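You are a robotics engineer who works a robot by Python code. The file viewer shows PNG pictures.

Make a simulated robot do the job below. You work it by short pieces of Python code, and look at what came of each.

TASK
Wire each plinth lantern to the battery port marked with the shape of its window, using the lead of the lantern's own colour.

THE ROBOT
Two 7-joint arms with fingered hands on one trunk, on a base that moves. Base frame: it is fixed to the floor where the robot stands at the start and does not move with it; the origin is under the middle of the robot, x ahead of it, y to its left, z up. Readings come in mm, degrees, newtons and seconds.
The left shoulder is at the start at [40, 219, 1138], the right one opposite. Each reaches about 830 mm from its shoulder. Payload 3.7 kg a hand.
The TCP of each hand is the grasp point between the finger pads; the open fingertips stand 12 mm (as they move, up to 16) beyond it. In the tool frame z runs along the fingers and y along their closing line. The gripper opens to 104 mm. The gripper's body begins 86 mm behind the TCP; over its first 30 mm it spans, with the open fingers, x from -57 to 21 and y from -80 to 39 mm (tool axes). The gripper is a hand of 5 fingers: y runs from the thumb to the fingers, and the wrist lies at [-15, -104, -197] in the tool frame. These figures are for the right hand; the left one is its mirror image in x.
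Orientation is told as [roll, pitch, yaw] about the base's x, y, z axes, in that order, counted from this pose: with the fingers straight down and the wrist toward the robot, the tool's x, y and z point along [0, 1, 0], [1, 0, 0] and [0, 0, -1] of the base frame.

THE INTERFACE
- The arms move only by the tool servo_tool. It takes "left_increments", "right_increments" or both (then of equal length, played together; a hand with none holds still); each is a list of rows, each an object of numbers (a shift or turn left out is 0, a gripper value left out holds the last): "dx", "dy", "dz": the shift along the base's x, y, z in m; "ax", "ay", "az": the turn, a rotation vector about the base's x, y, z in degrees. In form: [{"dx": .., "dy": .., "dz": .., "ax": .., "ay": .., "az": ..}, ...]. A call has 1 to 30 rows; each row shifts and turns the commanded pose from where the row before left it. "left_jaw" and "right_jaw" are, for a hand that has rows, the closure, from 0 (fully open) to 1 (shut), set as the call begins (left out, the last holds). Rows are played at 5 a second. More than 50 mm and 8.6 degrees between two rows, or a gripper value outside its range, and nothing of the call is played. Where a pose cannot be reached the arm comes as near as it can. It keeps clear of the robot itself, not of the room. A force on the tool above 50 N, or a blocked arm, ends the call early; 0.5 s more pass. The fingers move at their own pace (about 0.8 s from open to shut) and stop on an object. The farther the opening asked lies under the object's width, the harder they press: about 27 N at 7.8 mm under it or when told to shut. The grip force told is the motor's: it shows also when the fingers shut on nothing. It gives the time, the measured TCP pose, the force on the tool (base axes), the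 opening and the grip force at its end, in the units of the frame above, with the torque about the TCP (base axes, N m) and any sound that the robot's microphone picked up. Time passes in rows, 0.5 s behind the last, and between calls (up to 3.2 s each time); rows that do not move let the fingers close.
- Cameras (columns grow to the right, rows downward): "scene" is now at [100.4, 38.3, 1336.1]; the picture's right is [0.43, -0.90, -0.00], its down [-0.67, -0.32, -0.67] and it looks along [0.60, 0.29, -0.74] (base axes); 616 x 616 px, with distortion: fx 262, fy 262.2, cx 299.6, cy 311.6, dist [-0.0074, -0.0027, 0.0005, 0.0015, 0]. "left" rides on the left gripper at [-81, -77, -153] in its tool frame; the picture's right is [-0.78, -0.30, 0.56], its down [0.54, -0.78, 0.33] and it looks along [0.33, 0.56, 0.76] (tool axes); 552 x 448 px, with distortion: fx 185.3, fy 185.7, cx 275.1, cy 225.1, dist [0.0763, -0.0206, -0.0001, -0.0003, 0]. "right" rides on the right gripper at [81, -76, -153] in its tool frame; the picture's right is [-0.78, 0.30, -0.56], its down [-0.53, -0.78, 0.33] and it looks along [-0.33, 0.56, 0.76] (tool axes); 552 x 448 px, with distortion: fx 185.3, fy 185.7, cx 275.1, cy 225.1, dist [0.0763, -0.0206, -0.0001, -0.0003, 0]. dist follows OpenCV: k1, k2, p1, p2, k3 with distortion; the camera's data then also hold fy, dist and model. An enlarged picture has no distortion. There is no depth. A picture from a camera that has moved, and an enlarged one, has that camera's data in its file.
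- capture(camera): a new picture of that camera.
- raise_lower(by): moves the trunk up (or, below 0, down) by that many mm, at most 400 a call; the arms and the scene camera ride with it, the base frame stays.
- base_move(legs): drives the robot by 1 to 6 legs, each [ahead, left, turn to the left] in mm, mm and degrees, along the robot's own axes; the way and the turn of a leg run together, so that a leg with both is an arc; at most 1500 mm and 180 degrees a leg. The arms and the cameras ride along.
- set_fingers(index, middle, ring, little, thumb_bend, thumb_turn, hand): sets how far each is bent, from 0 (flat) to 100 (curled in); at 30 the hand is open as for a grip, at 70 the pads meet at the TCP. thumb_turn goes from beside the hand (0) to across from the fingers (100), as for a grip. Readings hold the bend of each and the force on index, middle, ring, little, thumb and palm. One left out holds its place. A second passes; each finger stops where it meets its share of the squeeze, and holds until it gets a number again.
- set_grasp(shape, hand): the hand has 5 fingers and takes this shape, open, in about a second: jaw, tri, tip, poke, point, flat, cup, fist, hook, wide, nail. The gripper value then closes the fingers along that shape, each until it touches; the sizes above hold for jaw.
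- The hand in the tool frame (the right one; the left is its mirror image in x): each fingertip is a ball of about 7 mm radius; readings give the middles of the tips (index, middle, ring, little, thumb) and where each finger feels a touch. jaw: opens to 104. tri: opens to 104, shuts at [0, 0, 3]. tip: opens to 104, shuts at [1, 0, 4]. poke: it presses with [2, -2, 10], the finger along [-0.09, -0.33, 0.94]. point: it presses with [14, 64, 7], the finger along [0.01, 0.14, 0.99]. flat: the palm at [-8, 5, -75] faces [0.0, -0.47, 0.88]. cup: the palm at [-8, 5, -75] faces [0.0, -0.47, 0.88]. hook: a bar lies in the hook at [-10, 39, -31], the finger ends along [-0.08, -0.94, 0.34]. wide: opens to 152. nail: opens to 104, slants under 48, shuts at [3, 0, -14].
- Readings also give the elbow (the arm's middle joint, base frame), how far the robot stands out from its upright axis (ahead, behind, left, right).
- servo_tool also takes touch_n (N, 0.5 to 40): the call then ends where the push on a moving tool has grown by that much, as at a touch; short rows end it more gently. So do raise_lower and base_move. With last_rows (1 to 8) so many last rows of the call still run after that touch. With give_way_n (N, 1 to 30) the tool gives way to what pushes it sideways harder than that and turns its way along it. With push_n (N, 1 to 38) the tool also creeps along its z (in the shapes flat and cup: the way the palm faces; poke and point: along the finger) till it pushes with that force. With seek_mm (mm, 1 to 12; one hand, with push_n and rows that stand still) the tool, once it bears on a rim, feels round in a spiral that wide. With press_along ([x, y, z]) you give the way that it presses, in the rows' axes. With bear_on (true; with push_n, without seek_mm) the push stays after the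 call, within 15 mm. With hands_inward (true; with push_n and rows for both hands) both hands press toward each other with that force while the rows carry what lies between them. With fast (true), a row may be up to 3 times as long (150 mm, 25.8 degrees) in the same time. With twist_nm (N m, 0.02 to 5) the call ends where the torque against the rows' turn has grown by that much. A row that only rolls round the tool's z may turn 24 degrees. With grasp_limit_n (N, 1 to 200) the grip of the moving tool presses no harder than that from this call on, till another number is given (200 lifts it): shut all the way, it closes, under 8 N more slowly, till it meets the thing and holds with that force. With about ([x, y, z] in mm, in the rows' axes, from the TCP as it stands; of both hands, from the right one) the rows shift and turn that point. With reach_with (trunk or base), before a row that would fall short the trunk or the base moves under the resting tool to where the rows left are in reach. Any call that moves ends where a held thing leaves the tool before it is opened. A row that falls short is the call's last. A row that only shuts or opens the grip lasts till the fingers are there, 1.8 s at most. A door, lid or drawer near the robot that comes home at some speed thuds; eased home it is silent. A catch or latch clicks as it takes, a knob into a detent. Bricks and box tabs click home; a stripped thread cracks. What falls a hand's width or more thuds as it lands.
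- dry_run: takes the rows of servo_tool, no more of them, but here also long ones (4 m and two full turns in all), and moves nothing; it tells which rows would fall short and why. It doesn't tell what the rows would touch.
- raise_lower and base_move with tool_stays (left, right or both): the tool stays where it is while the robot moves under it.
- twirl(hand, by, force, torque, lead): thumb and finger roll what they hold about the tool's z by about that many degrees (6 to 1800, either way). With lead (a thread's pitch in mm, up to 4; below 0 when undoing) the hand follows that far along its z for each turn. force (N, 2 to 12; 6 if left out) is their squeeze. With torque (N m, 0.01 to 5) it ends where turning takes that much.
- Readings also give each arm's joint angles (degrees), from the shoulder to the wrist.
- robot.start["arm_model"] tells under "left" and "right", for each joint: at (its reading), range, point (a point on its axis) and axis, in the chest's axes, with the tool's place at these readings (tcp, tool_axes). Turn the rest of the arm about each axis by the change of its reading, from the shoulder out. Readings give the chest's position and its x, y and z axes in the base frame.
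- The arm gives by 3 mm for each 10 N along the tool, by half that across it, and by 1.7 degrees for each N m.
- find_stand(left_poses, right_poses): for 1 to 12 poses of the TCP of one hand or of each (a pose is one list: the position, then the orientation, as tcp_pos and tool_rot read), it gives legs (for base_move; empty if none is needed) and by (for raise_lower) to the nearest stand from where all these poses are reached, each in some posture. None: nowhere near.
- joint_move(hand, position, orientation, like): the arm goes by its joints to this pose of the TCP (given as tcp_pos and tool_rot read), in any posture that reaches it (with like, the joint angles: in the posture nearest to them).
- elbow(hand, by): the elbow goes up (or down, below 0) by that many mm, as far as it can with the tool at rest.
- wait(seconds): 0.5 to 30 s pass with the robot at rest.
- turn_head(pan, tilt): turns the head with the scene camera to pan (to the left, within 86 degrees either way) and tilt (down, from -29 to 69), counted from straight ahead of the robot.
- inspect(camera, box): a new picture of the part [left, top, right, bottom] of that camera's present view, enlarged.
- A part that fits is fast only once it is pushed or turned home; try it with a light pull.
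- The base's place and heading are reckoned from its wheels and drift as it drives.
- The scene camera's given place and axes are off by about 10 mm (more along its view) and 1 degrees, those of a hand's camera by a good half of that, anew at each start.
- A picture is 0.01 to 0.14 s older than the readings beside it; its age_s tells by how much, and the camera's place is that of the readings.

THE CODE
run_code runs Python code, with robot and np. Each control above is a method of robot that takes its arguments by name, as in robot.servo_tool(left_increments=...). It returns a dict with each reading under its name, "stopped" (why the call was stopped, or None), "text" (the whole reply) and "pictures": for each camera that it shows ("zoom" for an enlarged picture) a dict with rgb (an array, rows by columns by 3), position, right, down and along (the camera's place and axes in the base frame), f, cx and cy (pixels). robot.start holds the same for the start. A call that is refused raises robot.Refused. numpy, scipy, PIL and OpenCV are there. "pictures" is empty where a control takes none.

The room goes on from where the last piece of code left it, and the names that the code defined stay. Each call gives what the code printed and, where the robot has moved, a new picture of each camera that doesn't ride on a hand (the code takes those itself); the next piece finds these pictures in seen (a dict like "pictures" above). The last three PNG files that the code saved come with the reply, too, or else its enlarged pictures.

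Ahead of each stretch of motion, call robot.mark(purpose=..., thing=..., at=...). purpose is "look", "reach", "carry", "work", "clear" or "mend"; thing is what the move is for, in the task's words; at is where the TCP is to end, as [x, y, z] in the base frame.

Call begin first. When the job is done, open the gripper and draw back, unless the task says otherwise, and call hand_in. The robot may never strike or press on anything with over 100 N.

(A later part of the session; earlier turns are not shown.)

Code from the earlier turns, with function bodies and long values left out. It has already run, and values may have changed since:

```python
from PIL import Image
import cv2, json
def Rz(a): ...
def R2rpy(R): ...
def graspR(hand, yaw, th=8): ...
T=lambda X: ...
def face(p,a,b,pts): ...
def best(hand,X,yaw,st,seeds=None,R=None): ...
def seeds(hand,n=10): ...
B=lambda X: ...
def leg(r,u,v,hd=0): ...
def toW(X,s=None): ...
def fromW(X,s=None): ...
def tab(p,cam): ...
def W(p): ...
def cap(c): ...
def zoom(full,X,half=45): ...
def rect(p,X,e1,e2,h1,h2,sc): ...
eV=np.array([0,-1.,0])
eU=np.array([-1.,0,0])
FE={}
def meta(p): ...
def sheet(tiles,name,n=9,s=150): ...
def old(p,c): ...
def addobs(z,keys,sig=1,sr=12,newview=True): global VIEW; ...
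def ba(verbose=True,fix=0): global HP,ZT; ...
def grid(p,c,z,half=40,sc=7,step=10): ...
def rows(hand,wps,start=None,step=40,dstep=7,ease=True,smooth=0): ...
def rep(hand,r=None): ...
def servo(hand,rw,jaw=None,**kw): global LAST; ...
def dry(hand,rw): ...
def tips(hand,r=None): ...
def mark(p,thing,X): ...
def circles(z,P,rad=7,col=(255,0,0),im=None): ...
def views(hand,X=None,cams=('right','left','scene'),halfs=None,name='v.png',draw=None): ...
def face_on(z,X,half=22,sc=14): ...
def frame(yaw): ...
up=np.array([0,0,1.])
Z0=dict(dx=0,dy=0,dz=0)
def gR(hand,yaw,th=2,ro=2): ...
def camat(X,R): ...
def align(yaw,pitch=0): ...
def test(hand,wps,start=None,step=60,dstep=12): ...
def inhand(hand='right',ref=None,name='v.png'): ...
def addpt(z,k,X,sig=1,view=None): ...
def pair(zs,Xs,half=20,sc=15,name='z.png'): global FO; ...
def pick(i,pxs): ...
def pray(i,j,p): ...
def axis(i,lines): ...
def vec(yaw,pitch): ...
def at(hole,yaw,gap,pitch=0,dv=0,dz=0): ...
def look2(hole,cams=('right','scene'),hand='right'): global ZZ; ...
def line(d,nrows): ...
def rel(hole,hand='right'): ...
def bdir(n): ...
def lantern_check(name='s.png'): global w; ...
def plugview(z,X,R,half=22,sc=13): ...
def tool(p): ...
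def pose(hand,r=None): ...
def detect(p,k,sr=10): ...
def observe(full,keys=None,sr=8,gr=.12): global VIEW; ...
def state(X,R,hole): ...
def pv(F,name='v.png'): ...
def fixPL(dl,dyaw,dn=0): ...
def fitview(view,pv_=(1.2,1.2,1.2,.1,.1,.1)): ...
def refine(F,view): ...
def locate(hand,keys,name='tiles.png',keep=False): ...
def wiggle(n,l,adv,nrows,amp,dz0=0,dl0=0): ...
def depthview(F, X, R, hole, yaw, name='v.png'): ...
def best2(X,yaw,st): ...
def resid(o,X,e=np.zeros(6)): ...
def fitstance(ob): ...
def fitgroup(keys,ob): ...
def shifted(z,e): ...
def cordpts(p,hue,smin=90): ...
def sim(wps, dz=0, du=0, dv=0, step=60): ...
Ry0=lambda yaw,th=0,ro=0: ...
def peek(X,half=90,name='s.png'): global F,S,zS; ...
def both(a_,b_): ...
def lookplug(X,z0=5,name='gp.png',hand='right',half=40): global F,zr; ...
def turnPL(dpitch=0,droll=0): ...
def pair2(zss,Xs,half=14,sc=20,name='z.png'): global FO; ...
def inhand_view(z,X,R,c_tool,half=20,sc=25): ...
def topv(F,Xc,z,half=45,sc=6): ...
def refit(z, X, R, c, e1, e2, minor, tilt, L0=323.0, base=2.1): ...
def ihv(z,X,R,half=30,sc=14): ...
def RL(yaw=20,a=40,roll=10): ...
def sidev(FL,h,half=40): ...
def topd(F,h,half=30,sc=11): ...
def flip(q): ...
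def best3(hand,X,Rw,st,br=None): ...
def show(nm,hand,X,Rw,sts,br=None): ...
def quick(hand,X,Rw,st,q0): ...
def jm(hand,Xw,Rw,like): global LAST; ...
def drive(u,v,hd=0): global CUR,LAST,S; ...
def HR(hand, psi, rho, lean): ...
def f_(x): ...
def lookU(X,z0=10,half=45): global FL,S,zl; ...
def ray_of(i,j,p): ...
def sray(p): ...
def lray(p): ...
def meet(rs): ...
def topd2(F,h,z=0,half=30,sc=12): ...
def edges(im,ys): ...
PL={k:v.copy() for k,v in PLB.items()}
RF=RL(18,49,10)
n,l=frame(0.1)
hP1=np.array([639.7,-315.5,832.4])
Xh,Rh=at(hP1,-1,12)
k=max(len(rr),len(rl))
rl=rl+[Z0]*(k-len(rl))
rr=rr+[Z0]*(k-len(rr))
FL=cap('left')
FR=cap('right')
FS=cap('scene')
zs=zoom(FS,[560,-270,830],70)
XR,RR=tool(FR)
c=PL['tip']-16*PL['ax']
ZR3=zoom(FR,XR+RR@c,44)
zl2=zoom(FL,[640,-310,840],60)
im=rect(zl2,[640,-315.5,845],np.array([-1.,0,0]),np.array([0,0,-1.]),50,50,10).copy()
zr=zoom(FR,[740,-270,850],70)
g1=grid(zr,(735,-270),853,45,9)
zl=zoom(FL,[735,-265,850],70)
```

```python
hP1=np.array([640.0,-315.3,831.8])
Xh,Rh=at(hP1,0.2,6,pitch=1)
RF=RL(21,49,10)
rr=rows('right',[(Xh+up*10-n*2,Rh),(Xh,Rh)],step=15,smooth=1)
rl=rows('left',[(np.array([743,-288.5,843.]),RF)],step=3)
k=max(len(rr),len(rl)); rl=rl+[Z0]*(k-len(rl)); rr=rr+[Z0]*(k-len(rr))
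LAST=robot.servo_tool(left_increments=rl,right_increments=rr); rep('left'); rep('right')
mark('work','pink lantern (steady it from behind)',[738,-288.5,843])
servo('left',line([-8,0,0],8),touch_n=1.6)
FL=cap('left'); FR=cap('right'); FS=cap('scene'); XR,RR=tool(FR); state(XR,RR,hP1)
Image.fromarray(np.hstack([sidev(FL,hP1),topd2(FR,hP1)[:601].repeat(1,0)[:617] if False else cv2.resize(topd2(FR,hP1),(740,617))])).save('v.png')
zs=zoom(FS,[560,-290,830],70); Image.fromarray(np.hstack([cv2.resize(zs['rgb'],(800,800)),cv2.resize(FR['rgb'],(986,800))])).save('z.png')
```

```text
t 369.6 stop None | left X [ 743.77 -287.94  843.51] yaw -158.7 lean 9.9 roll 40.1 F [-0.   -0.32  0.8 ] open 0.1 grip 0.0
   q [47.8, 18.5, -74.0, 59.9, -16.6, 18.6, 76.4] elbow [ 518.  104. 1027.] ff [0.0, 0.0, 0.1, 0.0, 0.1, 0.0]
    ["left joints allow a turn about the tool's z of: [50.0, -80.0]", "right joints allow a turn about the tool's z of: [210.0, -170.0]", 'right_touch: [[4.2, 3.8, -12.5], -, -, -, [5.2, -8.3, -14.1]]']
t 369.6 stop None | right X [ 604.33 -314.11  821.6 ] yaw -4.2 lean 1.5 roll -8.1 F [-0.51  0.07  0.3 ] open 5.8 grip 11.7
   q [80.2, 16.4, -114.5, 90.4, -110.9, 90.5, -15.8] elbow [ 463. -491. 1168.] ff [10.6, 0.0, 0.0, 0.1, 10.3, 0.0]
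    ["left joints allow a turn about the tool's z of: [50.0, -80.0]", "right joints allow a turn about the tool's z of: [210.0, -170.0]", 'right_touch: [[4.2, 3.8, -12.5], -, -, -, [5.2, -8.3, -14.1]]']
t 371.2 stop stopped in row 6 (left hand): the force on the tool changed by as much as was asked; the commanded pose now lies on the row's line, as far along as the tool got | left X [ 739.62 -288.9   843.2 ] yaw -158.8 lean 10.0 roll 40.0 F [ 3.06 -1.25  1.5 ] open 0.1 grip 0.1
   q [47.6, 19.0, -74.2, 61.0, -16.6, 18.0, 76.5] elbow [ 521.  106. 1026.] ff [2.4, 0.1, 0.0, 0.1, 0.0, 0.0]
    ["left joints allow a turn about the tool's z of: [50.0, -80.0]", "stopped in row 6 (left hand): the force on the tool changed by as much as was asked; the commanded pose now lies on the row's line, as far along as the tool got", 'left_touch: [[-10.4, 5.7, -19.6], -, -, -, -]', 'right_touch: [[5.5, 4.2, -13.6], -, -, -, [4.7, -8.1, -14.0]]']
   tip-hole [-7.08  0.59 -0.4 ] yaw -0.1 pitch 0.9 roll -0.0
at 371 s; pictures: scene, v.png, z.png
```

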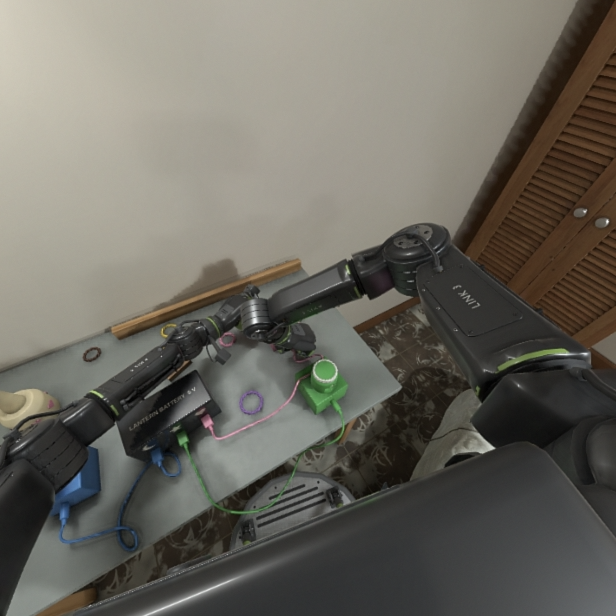

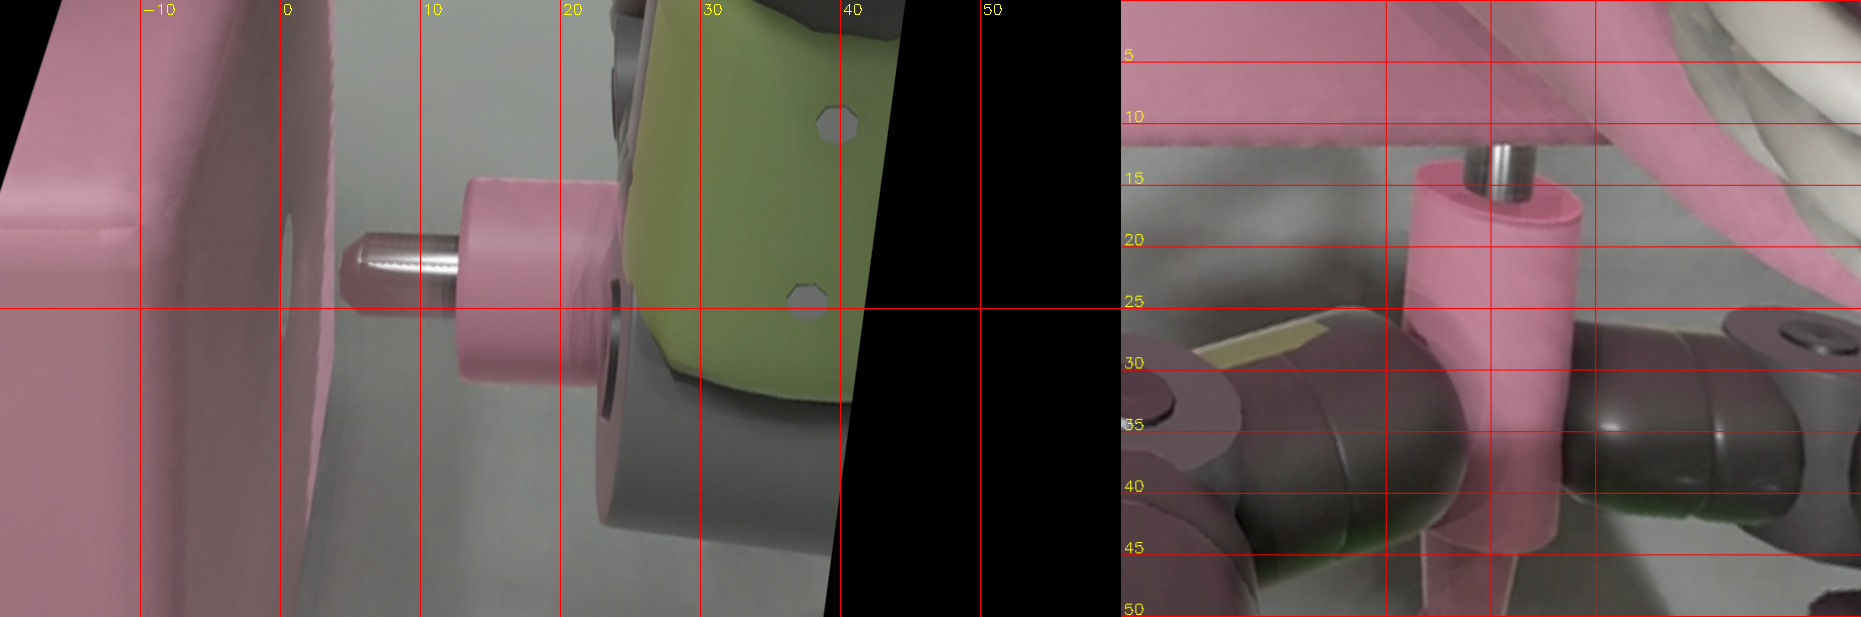

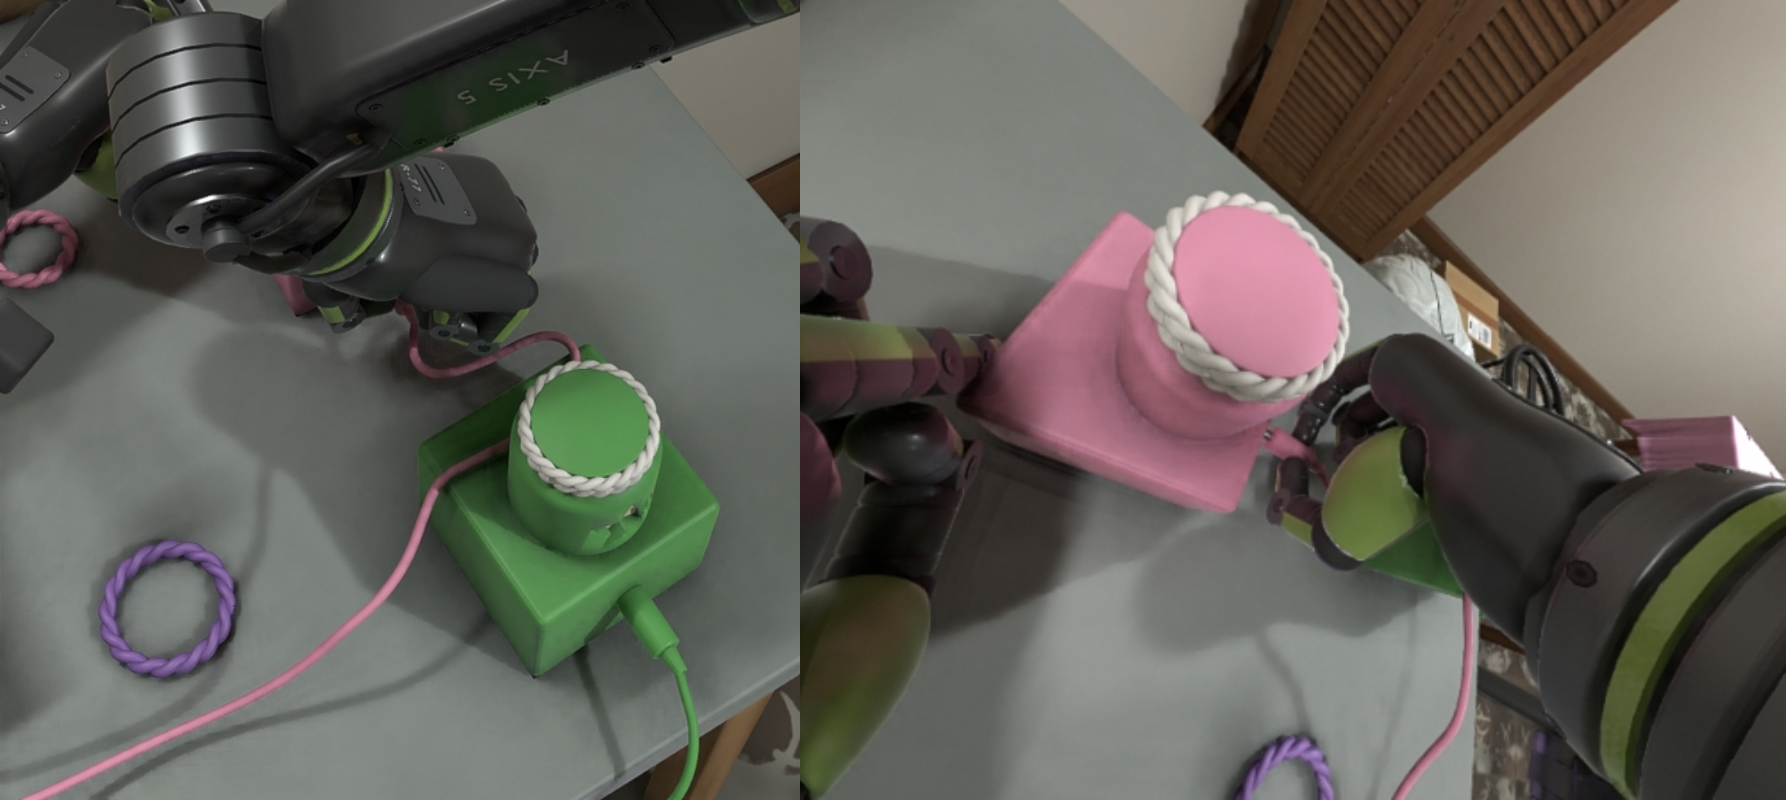

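```python
XR,RR=pose('right'); tipw=XR+RR@PL['tip']
mark('work','pink lead, lantern end',XR+n*15)
R2=Rz(1.5)@RR; X2=tipw+n*3.5+l*0.7+up*0.3-R2@PL['tip']
rw=rows('right',[(X2,R2)],step=2,ease=False)+wiggle(n,l,7,8,0.5)
servo('right',rw,touch_n=6); print(T(LAST['left_wrist_force']))
FL=cap('left'); FR=cap('right'); XR,RR=tool(FR); state(XR,RR,hP1)
Image.fromarray(np.hstack([sidev(FL,hP1),cv2.resize(topd2(FR,hP1),(740,617))])).save('v.png')
```

```text
t 373.7 stop None | right X [ 614.17 -315.27  822.34] yaw -3.0 lean 1.3 roll -8.2 F [-5.63 -0.74  0.5 ] open 5.5 grip 11.6
   q [80.5, 15.9, -114.4, 88.5, -110.8, 89.8, -18.6] elbow [ 466. -487. 1170.] ff [11.5, 0.0, 0.1, 0.1, 10.1, 0.0]
    ["right joints allow a turn about the tool's z of: [210.0, -160.0]", 'left_touch: [[-9.6, 8.3, -18.3], -, -, -, -]', 'right_touch: [[5.2, 4.0, -12.6], -, -, -, [3.6, -8.0, -14.6]]']
[ 1.62  0.72 -0.1 ]
   tip-hole [ 2.68  0.02 -0.05] yaw 1.1 pitch 0.7 roll 0.0
at 374 s; pictures: scene, v.png
```

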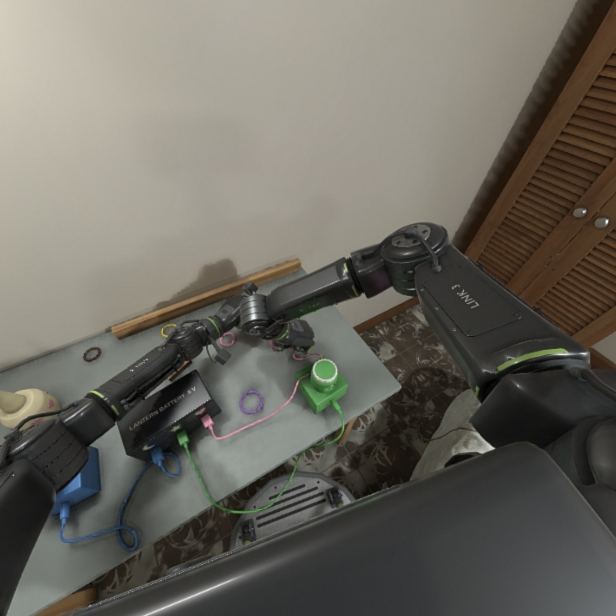

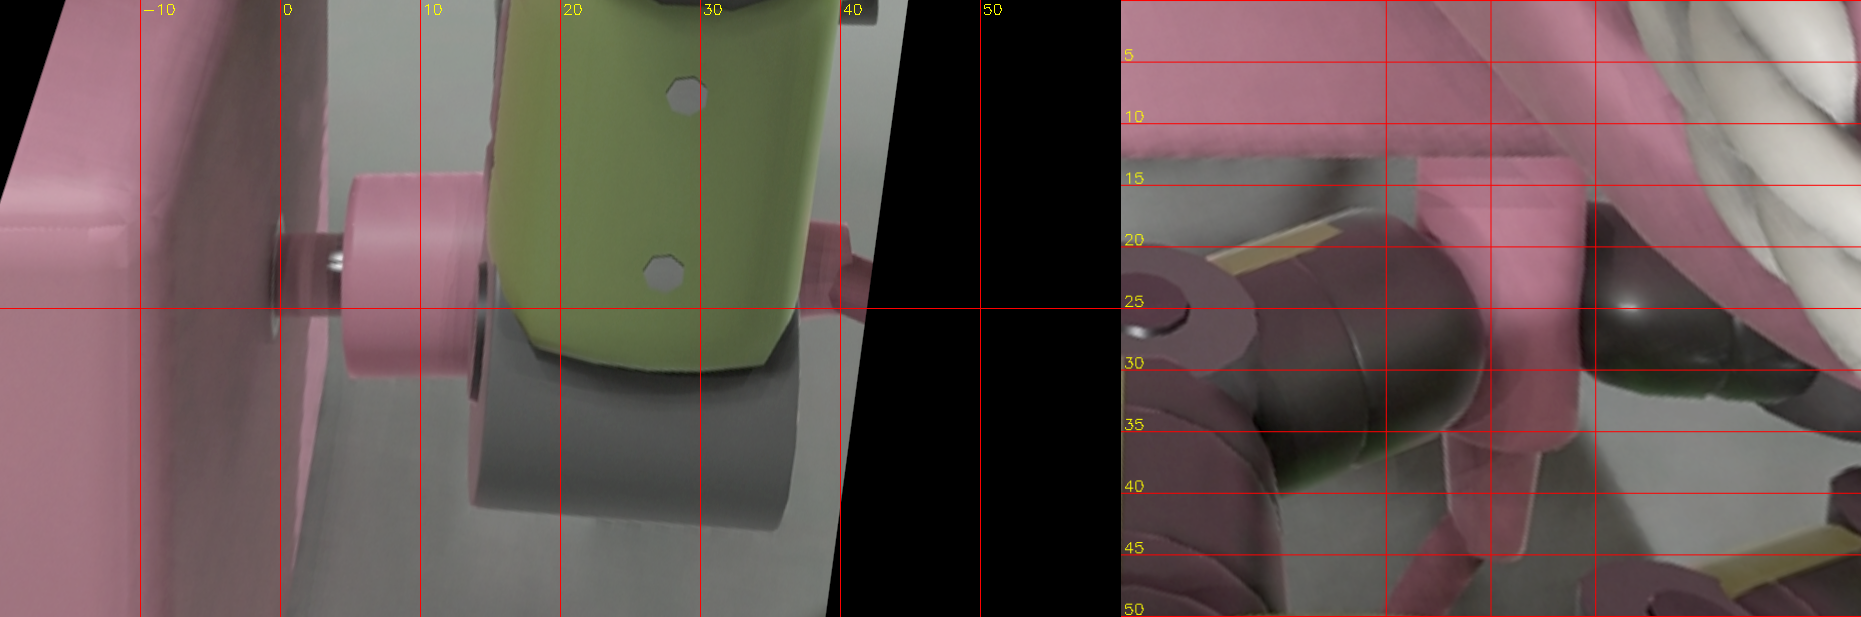

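```python
servo('right',[Z0],jaw=1.0,grasp_limit_n=17)
rr=wiggle(n,l,12,10,0.5); rl=line([-5,0,0],10)
LAST=robot.servo_tool(left_increments=rl,right_increments=rr); rep('left'); rep('right')
FL=cap('left'); FR=cap('right'); XR,RR=tool(FR); state(XR,RR,hP1)
Image.fromarray(np.hstack([sidev(FL,hP1),cv2.resize(topd2(FR,hP1),(740,617))])).save('v.png')
```

```text
t 374.4 stop None | right X [ 614.59 -315.2   822.27] yaw -2.9 lean 1.3 roll -8.2 F [-5.79  0.37  1.4 ] open 5.8 grip 16.8
   q [80.5, 15.9, -114.4, 88.5, -110.8, 89.8, -18.6] elbow [ 466. -487. 1170.] ff [14.9, 0.0, 0.0, 0.0, 14.2, 0.0]
    ["right joints allow a turn about the tool's z of: [210.0, -160.0]", 'left_mean force: [3.39, -0.05, 0.54]', 'left_touch: [[-10.0, 4.0, -19.1], -, -, -, -]', 'right_mean force: [-4.97, -1.81, 0.42]', 'right_touch: [[3.9, 3.2, -13.6], -, -, -, [4.4, -8.5, -14.1]]']
t 376.9 stop None | left X [ 738.84 -287.82  843.53] yaw -158.4 lean 10.1 roll 40.0 F [12.62  0.8   1.  ] open 0.1 grip 0.1
   q [47.5, 19.5, -74.3, 62.1, -16.5, 17.0, 76.7] elbow [ 516.  108. 1028.] ff [11.8, 0.0, 0.0, 0.0, 0.0, 0.0]
    ["left joints allow a turn about the tool's z of: [50.0, -80.0]", "right joints allow a turn about the tool's z of: [210.0, -170.0]", 'heard: snap', 'left_touch: [[-10.2, 2.6, -18.0], -, -, -, -]', 'right_touch: [[3.5, 5.2, -12.9], -, -, -, [2.4, -7.3, -15.3]]']
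t 376.9 stop None | right X [ 622.81 -315.73  822.76] yaw -2.9 lean 1.2 roll -8.1 F [-11.21  -2.86   0.5 ] open 6.2 grip 17.0
   q [80.3, 15.1, -114.2, 86.0, -110.6, 89.4, -20.3] elbow [ 466. -482. 1169.] ff [17.4, 0.1, 0.0, 0.0, 13.0, 0.1]
    ["left joints allow a turn about the tool's z of: [50.0, -80.0]", "right joints allow a turn about the tool's z of: [210.0, -170.0]", 'heard: snap', 'left_touch: [[-10.2, 2.6, -18.0], -, -, -, -]', 'right_touch: [[3.5, 5.2, -12.9], -, -, -, [2.4, -7.3, -15.3]]']
   tip-hole [11.34 -0.38  0.32] yaw 1.2 pitch 0.5 roll -0.0
at 377 s; pictures: scene, v.png
```

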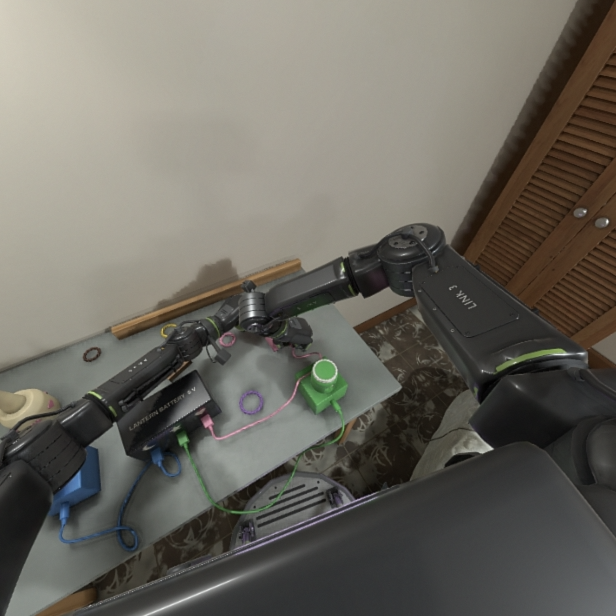

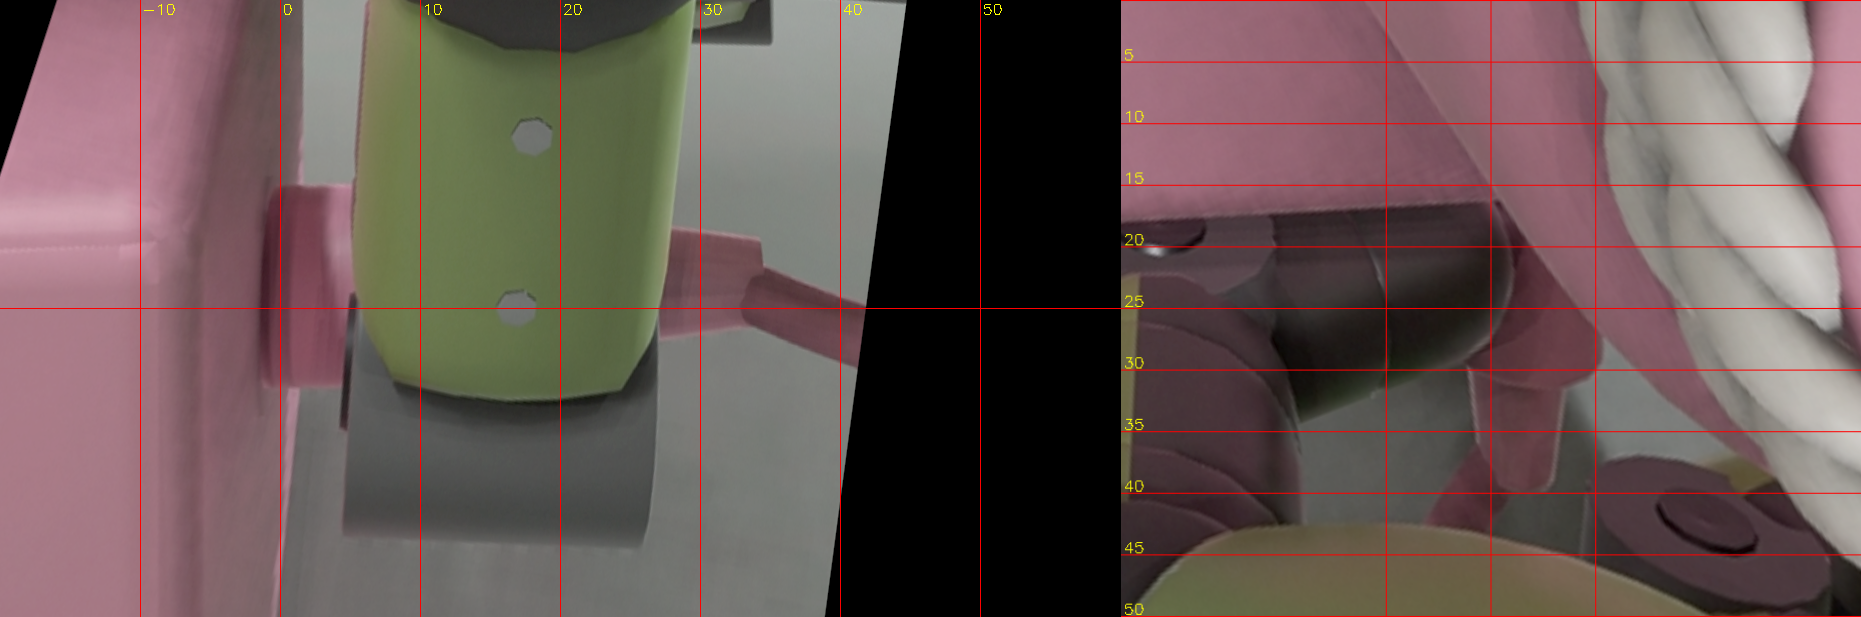

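```python
mark('work','pink lead, lantern end (light test pull)',XR-n*6)
rr=line(-n*10,5)+[Z0]*2; rl=line([11,1,0],5)+[Z0]*2
LAST=robot.servo_tool(left_increments=rl,right_increments=rr); rep('left'); rep('right')
FL=cap('left'); FR=cap('right'); XR,RR=tool(FR); state(XR,RR,hP1)
Image.fromarray(np.hstack([sidev(FL,hP1),cv2.resize(topd2(FR,hP1),(740,617))])).save('v.png')
```

```text
t 378.5 stop None | left X [ 744.38 -288.15  841.94] yaw -158.8 lean 10.0 roll 40.2 F [-0.48 -0.47  0.2 ] open 0.1 grip 0.0
   q [47.8, 18.7, -74.1, 60.0, -16.4, 18.7, 76.4] elbow [ 519.  108. 1027.] ff [0.0, 0.1, 0.1, 0.0, 0.0, 0.0]
    ["left joints allow a turn about the tool's z of: [40.0, -80.0]", "right joints allow a turn about the tool's z of: [210.0, -170.0]", 'left_mean force: [0.27, 0.15, -0.15]', 'right_mean force: [4.84, -0.55, -1.37]', 'right_touch: [[4.6, 5.3, -13.6], -, -, -, [4.7, -8.1, -14.1]]']
t 378.5 stop None | right X [ 619.4  -316.57  822.21] yaw -2.8 lean 1.6 roll -8.3 F [ 4.2  -2.26 -1.1 ] open 6.0 grip 17.8
   q [80.5, 15.6, -114.2, 87.6, -111.0, 89.6, -19.2] elbow [ 464. -484. 1171.] ff [15.3, 0.0, 0.0, 0.0, 13.2, 0.1]
    ["left joints allow a turn about the tool's z of: [40.0, -80.0]", "right joints allow a turn about the tool's z of: [210.0, -170.0]", 'left_mean force: [0.27, 0.15, -0.15]', 'right_mean force: [4.84, -0.55, -1.37]', 'right_touch: [[4.6, 5.3, -13.6], -, -, -, [4.7, -8.1, -14.1]]']
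   tip-hole [ 7.87 -1.19 -0.06] yaw 1.4 pitch 0.9 roll 0.1
at 379 s; pictures: scene, v.png
```

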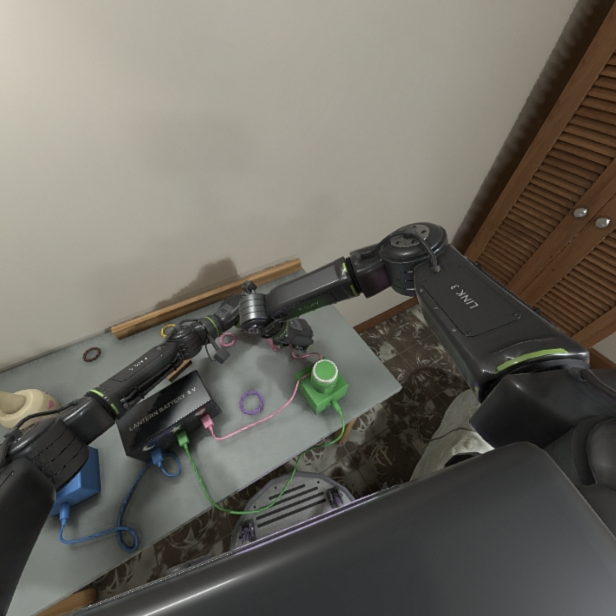

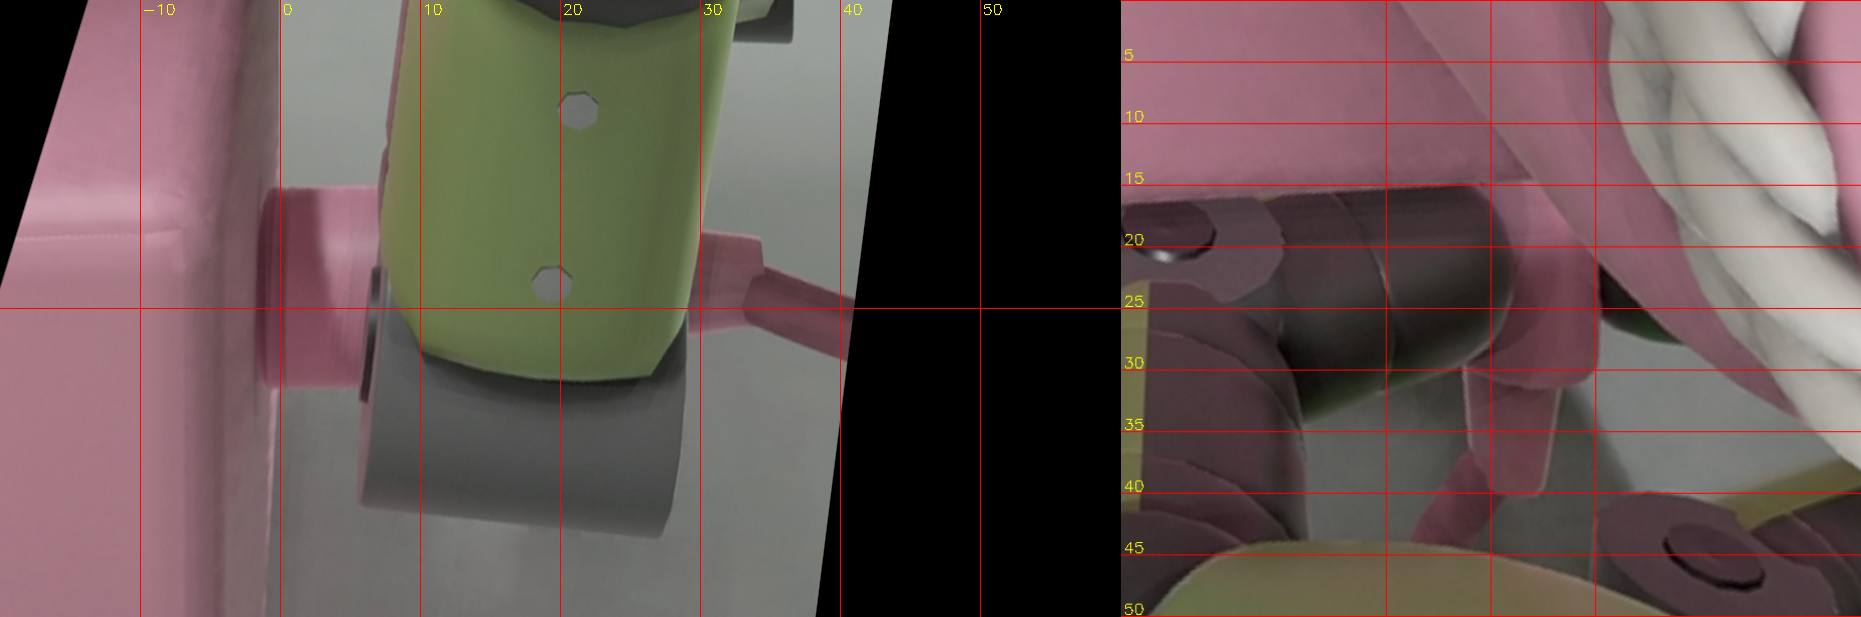

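```python
XR,RR=pose('right'); XL,RLn=pose('left')
mark('clear','pink lead and pink lantern',[590,-335,975])
servo('right',line(n*0.8,1)+[Z0],jaw=0.68)
FL=cap('left'); a=sidev(FL,hP1)
XR,RR=pose('right')
rr=rows('right',[(XR+up*25-n*4,None),(XR+up*90-n*12,None),(np.array([590,-335,975.]),Ry0(-3,0,-18))],step=30,smooth=1)
rl=rows('left',[(XL+np.array([8,8,25]),None),(XL+np.array([5,35,80]),None),(np.array([725,-215,975.]),RL(18,58,10))],step=30,smooth=1)
k=max(len(rr),len(rl)); rl=rl+[Z0]*(k-len(rl)); rr=rr+[Z0]*(k-len(rr))
print(k,robot.dry_run(left_increments=rl,right_increments=rr)['text'].split('\n')[0])
FS=cap('scene'); zs=zoom(FS,[570,-320,840],50)
Image.fromarray(np.hstack([a,cv2.resize(zs['rgb'],(617,617))])).save('v.png')
```

```text
t 381.1 stop None | right X [ 618.55 -314.41  821.85] yaw -2.8 lean 1.4 roll -8.2 F [ 0.06 -0.13  0.  ] open 33.6 grip 0.1
   q [80.4, 15.5, -114.3, 87.5, -110.9, 89.7, -19.2] elbow [ 467. -488. 1170.] ff [0.0, 0.0, 0.1, 0.1, 0.0, 0.1]
    ["right joints allow a turn about the tool's z of: [210.0, -170.0]"]
7 every row is in reach
at 381 s; pictures: scene, v.png
```

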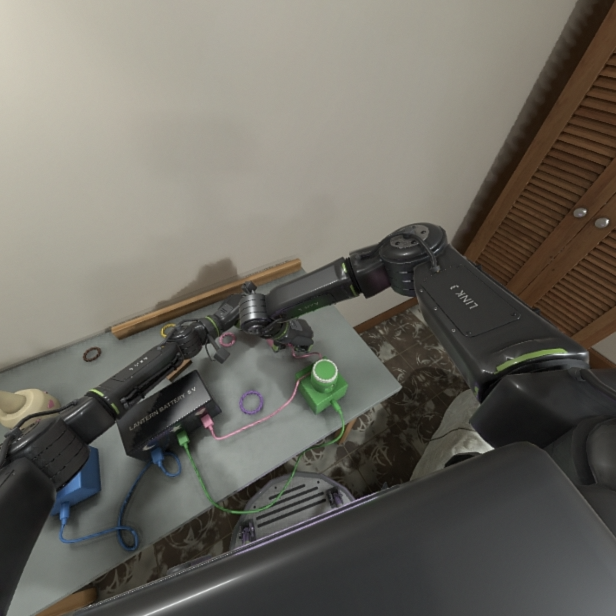

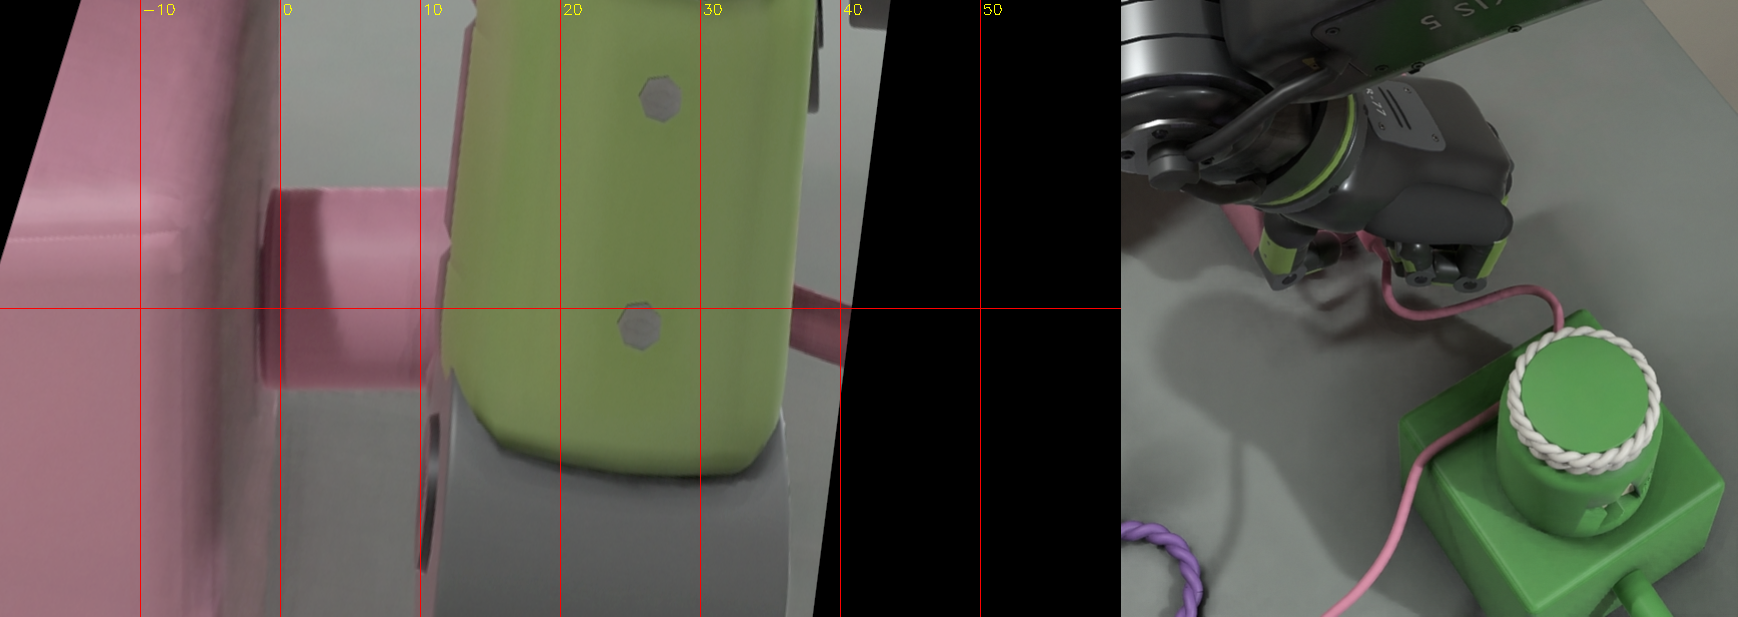

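```python
mark('clear','pink lead and pink lantern',[595,-385,1005])
rr=rows('right',[(XR+up*25-n*3,None),(XR+up*95-n*10,None),(np.array([595,-385,1005.]),Ry0(-3,2,-20))],step=30,smooth=1)
rl=rows('left',[(XL+np.array([8,8,25]),None),(XL+np.array([5,35,80]),None),(np.array([715,-190,1000.]),RL(18,58,10))],step=30,smooth=1)
k=max(len(rr),len(rl)); rl=rl+[Z0]*(k-len(rl)); rr=rr+[Z0]*(k-len(rr))
print(k,robot.dry_run(left_increments=rl,right_increments=rr)['text'].split('\n')[0])
LAST=robot.servo_tool(left_increments=rl,right_increments=rr); rep('left'); rep('right')
FL=cap('left'); FR=cap('right'); FS=cap('scene')
Image.fromarray(np.hstack([cv2.resize(FL['rgb'],(986,800)),cv2.resize(FR['rgb'],(986,800))])).save('v.png')
ims=[cv2.resize(zoom(FS,p,44)['rgb'],(640,640)) for p in ([640,-317,850],[450,-325,845],[530,-10,835])]
Image.fromarray(np.hstack(ims)).save('z.png')
```

```text
8 every row is in reach
t 383.3 stop None | left X [ 715.86 -190.21 1000.18] yaw -162.2 lean 10.0 roll 31.6 F [0.54 0.03 0.1 ] open 0.1 grip 0.1
   q [86.6, 44.0, -107.5, 95.5, -11.4, 11.3, 103.4] elbow [ 555.  222. 1212.] ff [0.0, 0.1, 0.0, 0.1, 0.0, 0.1]
    ["left joints allow a turn about the tool's z of: [360.0, -210.0]", "right joints allow a turn about the tool's z of: [240.0, -110.0]"]
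t 383.3 stop None | right X [ 594.7  -386.51 1005.9 ] yaw -3.6 lean 2.3 roll -20.0 F [ 0.73 -0.35  0.2 ] open 33.5 grip 0.1
   q [98.9, 42.0, -101.5, 109.7, -96.3, 96.1, -30.6] elbow [ 380. -601. 1265.] ff [0.0, 0.0, 0.0, 0.1, 0.0, 0.0]
    ["left joints allow a turn about the tool's z of: [360.0, -210.0]", "right joints allow a turn about the tool's z of: [240.0, -110.0]"]
at 383 s; pictures: scene, v.png, z.png
```

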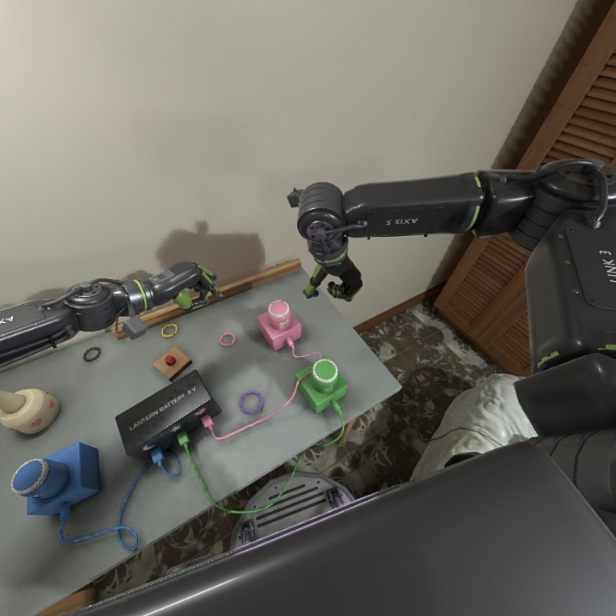

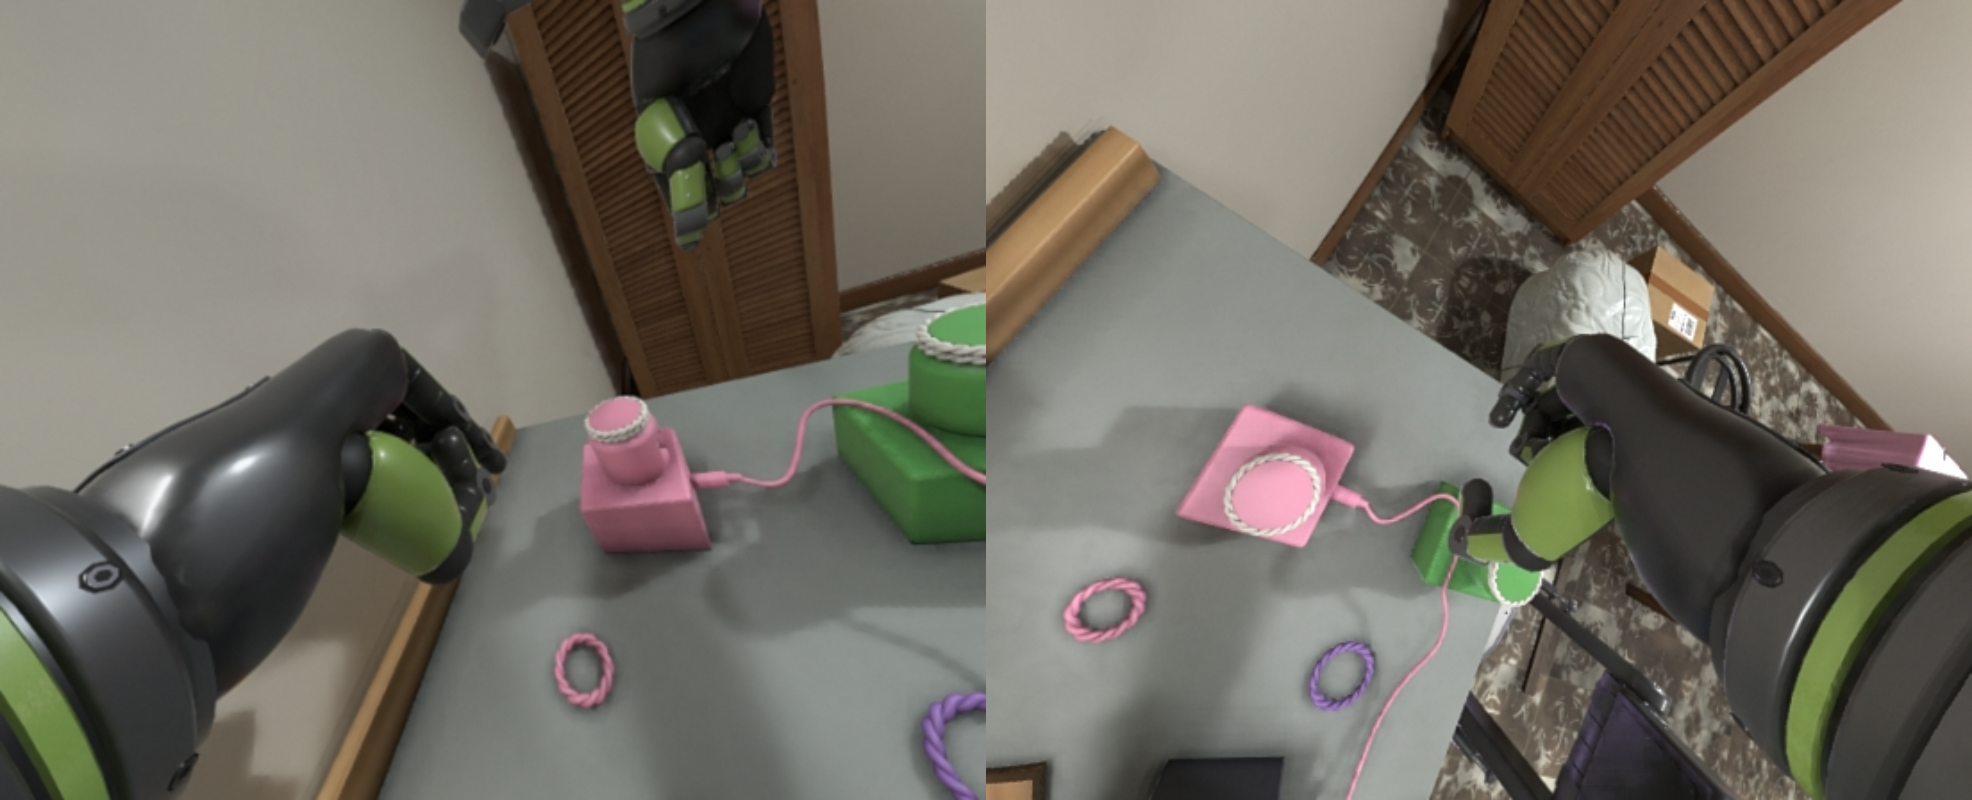

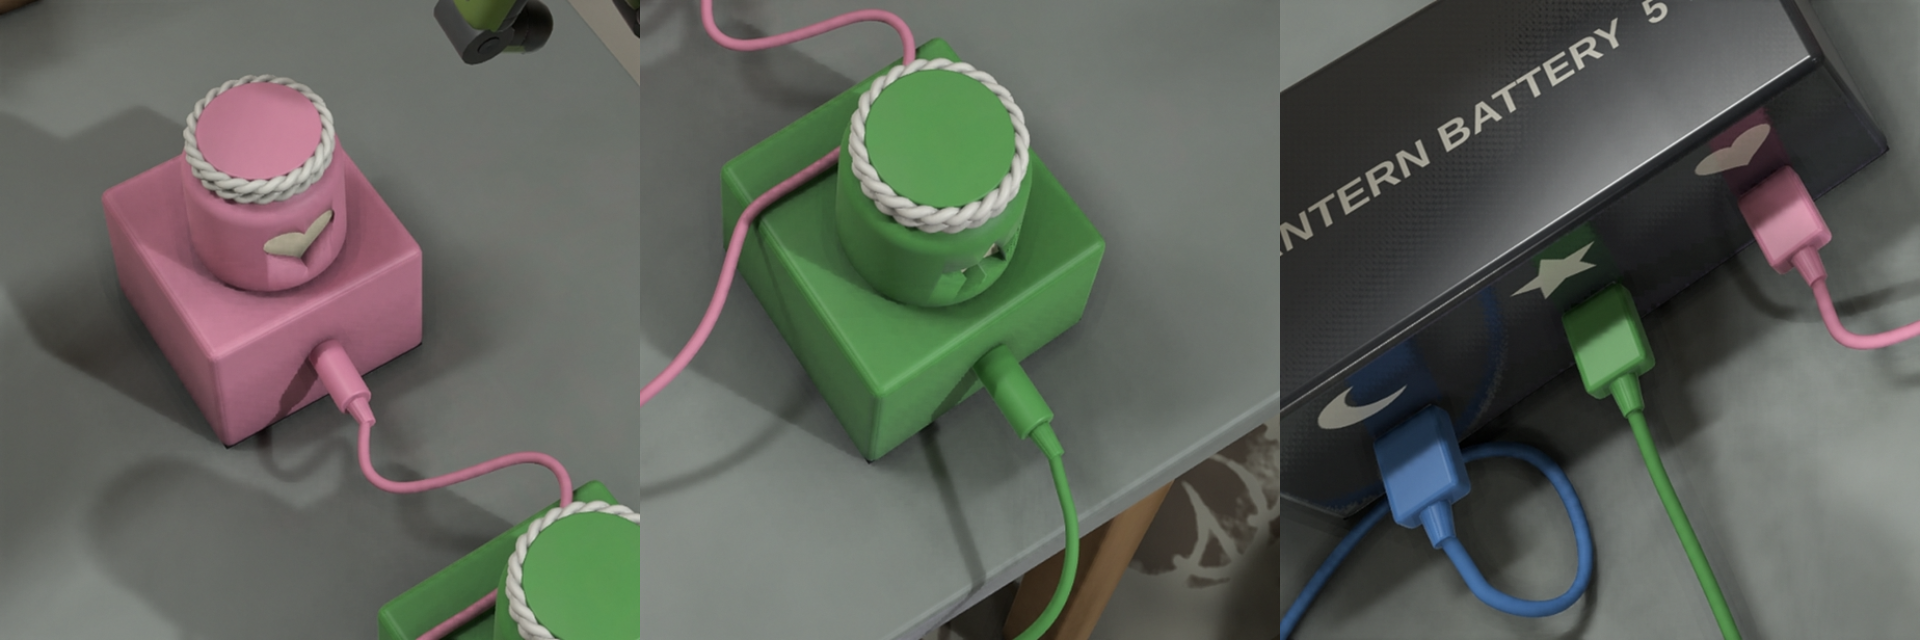

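```python
LAST=robot.set_grasp(shape='jaw',hand='left')
LAST=robot.set_grasp(shape='jaw',hand='right'); rep('left'); rep('right')
FS=cap('scene')
hb=FE['h_B']['X']; print(hb)
ims=[cv2.resize(zoom(FS,p,44)['rgb'],(640,640)) for p in (hb,hb+np.array([40,0,50]),[440,100,810])]
Image.fromarray(np.hstack(ims)).save('z.png')
S0=tab(robot.start['pictures']['scene'],'scene'); S0['st']=0
def top(p,z): return rect(p,[630,20,z],eV,eU,480,290,2)
Image.fromarray(np.vstack([top(S0,830)[::1],top(FS,830)])[::1]).resize((1440,1742)).save('v.png')
```

```text
t 385.2 stop None | left X [ 715.5  -190.54 1000.37] yaw -162.2 lean 9.9 roll 31.6 F [-0.03  0.22  0.  ] open 103.8 grip 0.1
   q [86.5, 44.0, -107.5, 95.5, -11.5, 11.2, 103.4] elbow [ 555.  222. 1212.] ff [0.1, 0.0, 0.1, 0.0, 0.1, 0.1]
t 385.2 stop None | right X [ 594.21 -386.68 1005.8 ] yaw -3.7 lean 2.4 roll -19.9 F [ 0.5  -0.38 -0.3 ] open 94.2 grip 0.2
   q [98.9, 42.0, -101.5, 109.8, -96.4, 96.1, -30.6] elbow [ 380. -601. 1265.] ff [0.0, 0.1, 0.0, 0.0, 0.0, 0.1]
[509.74 216.59 832.44]
at 386 s; pictures: scene, z.png, v.png
```

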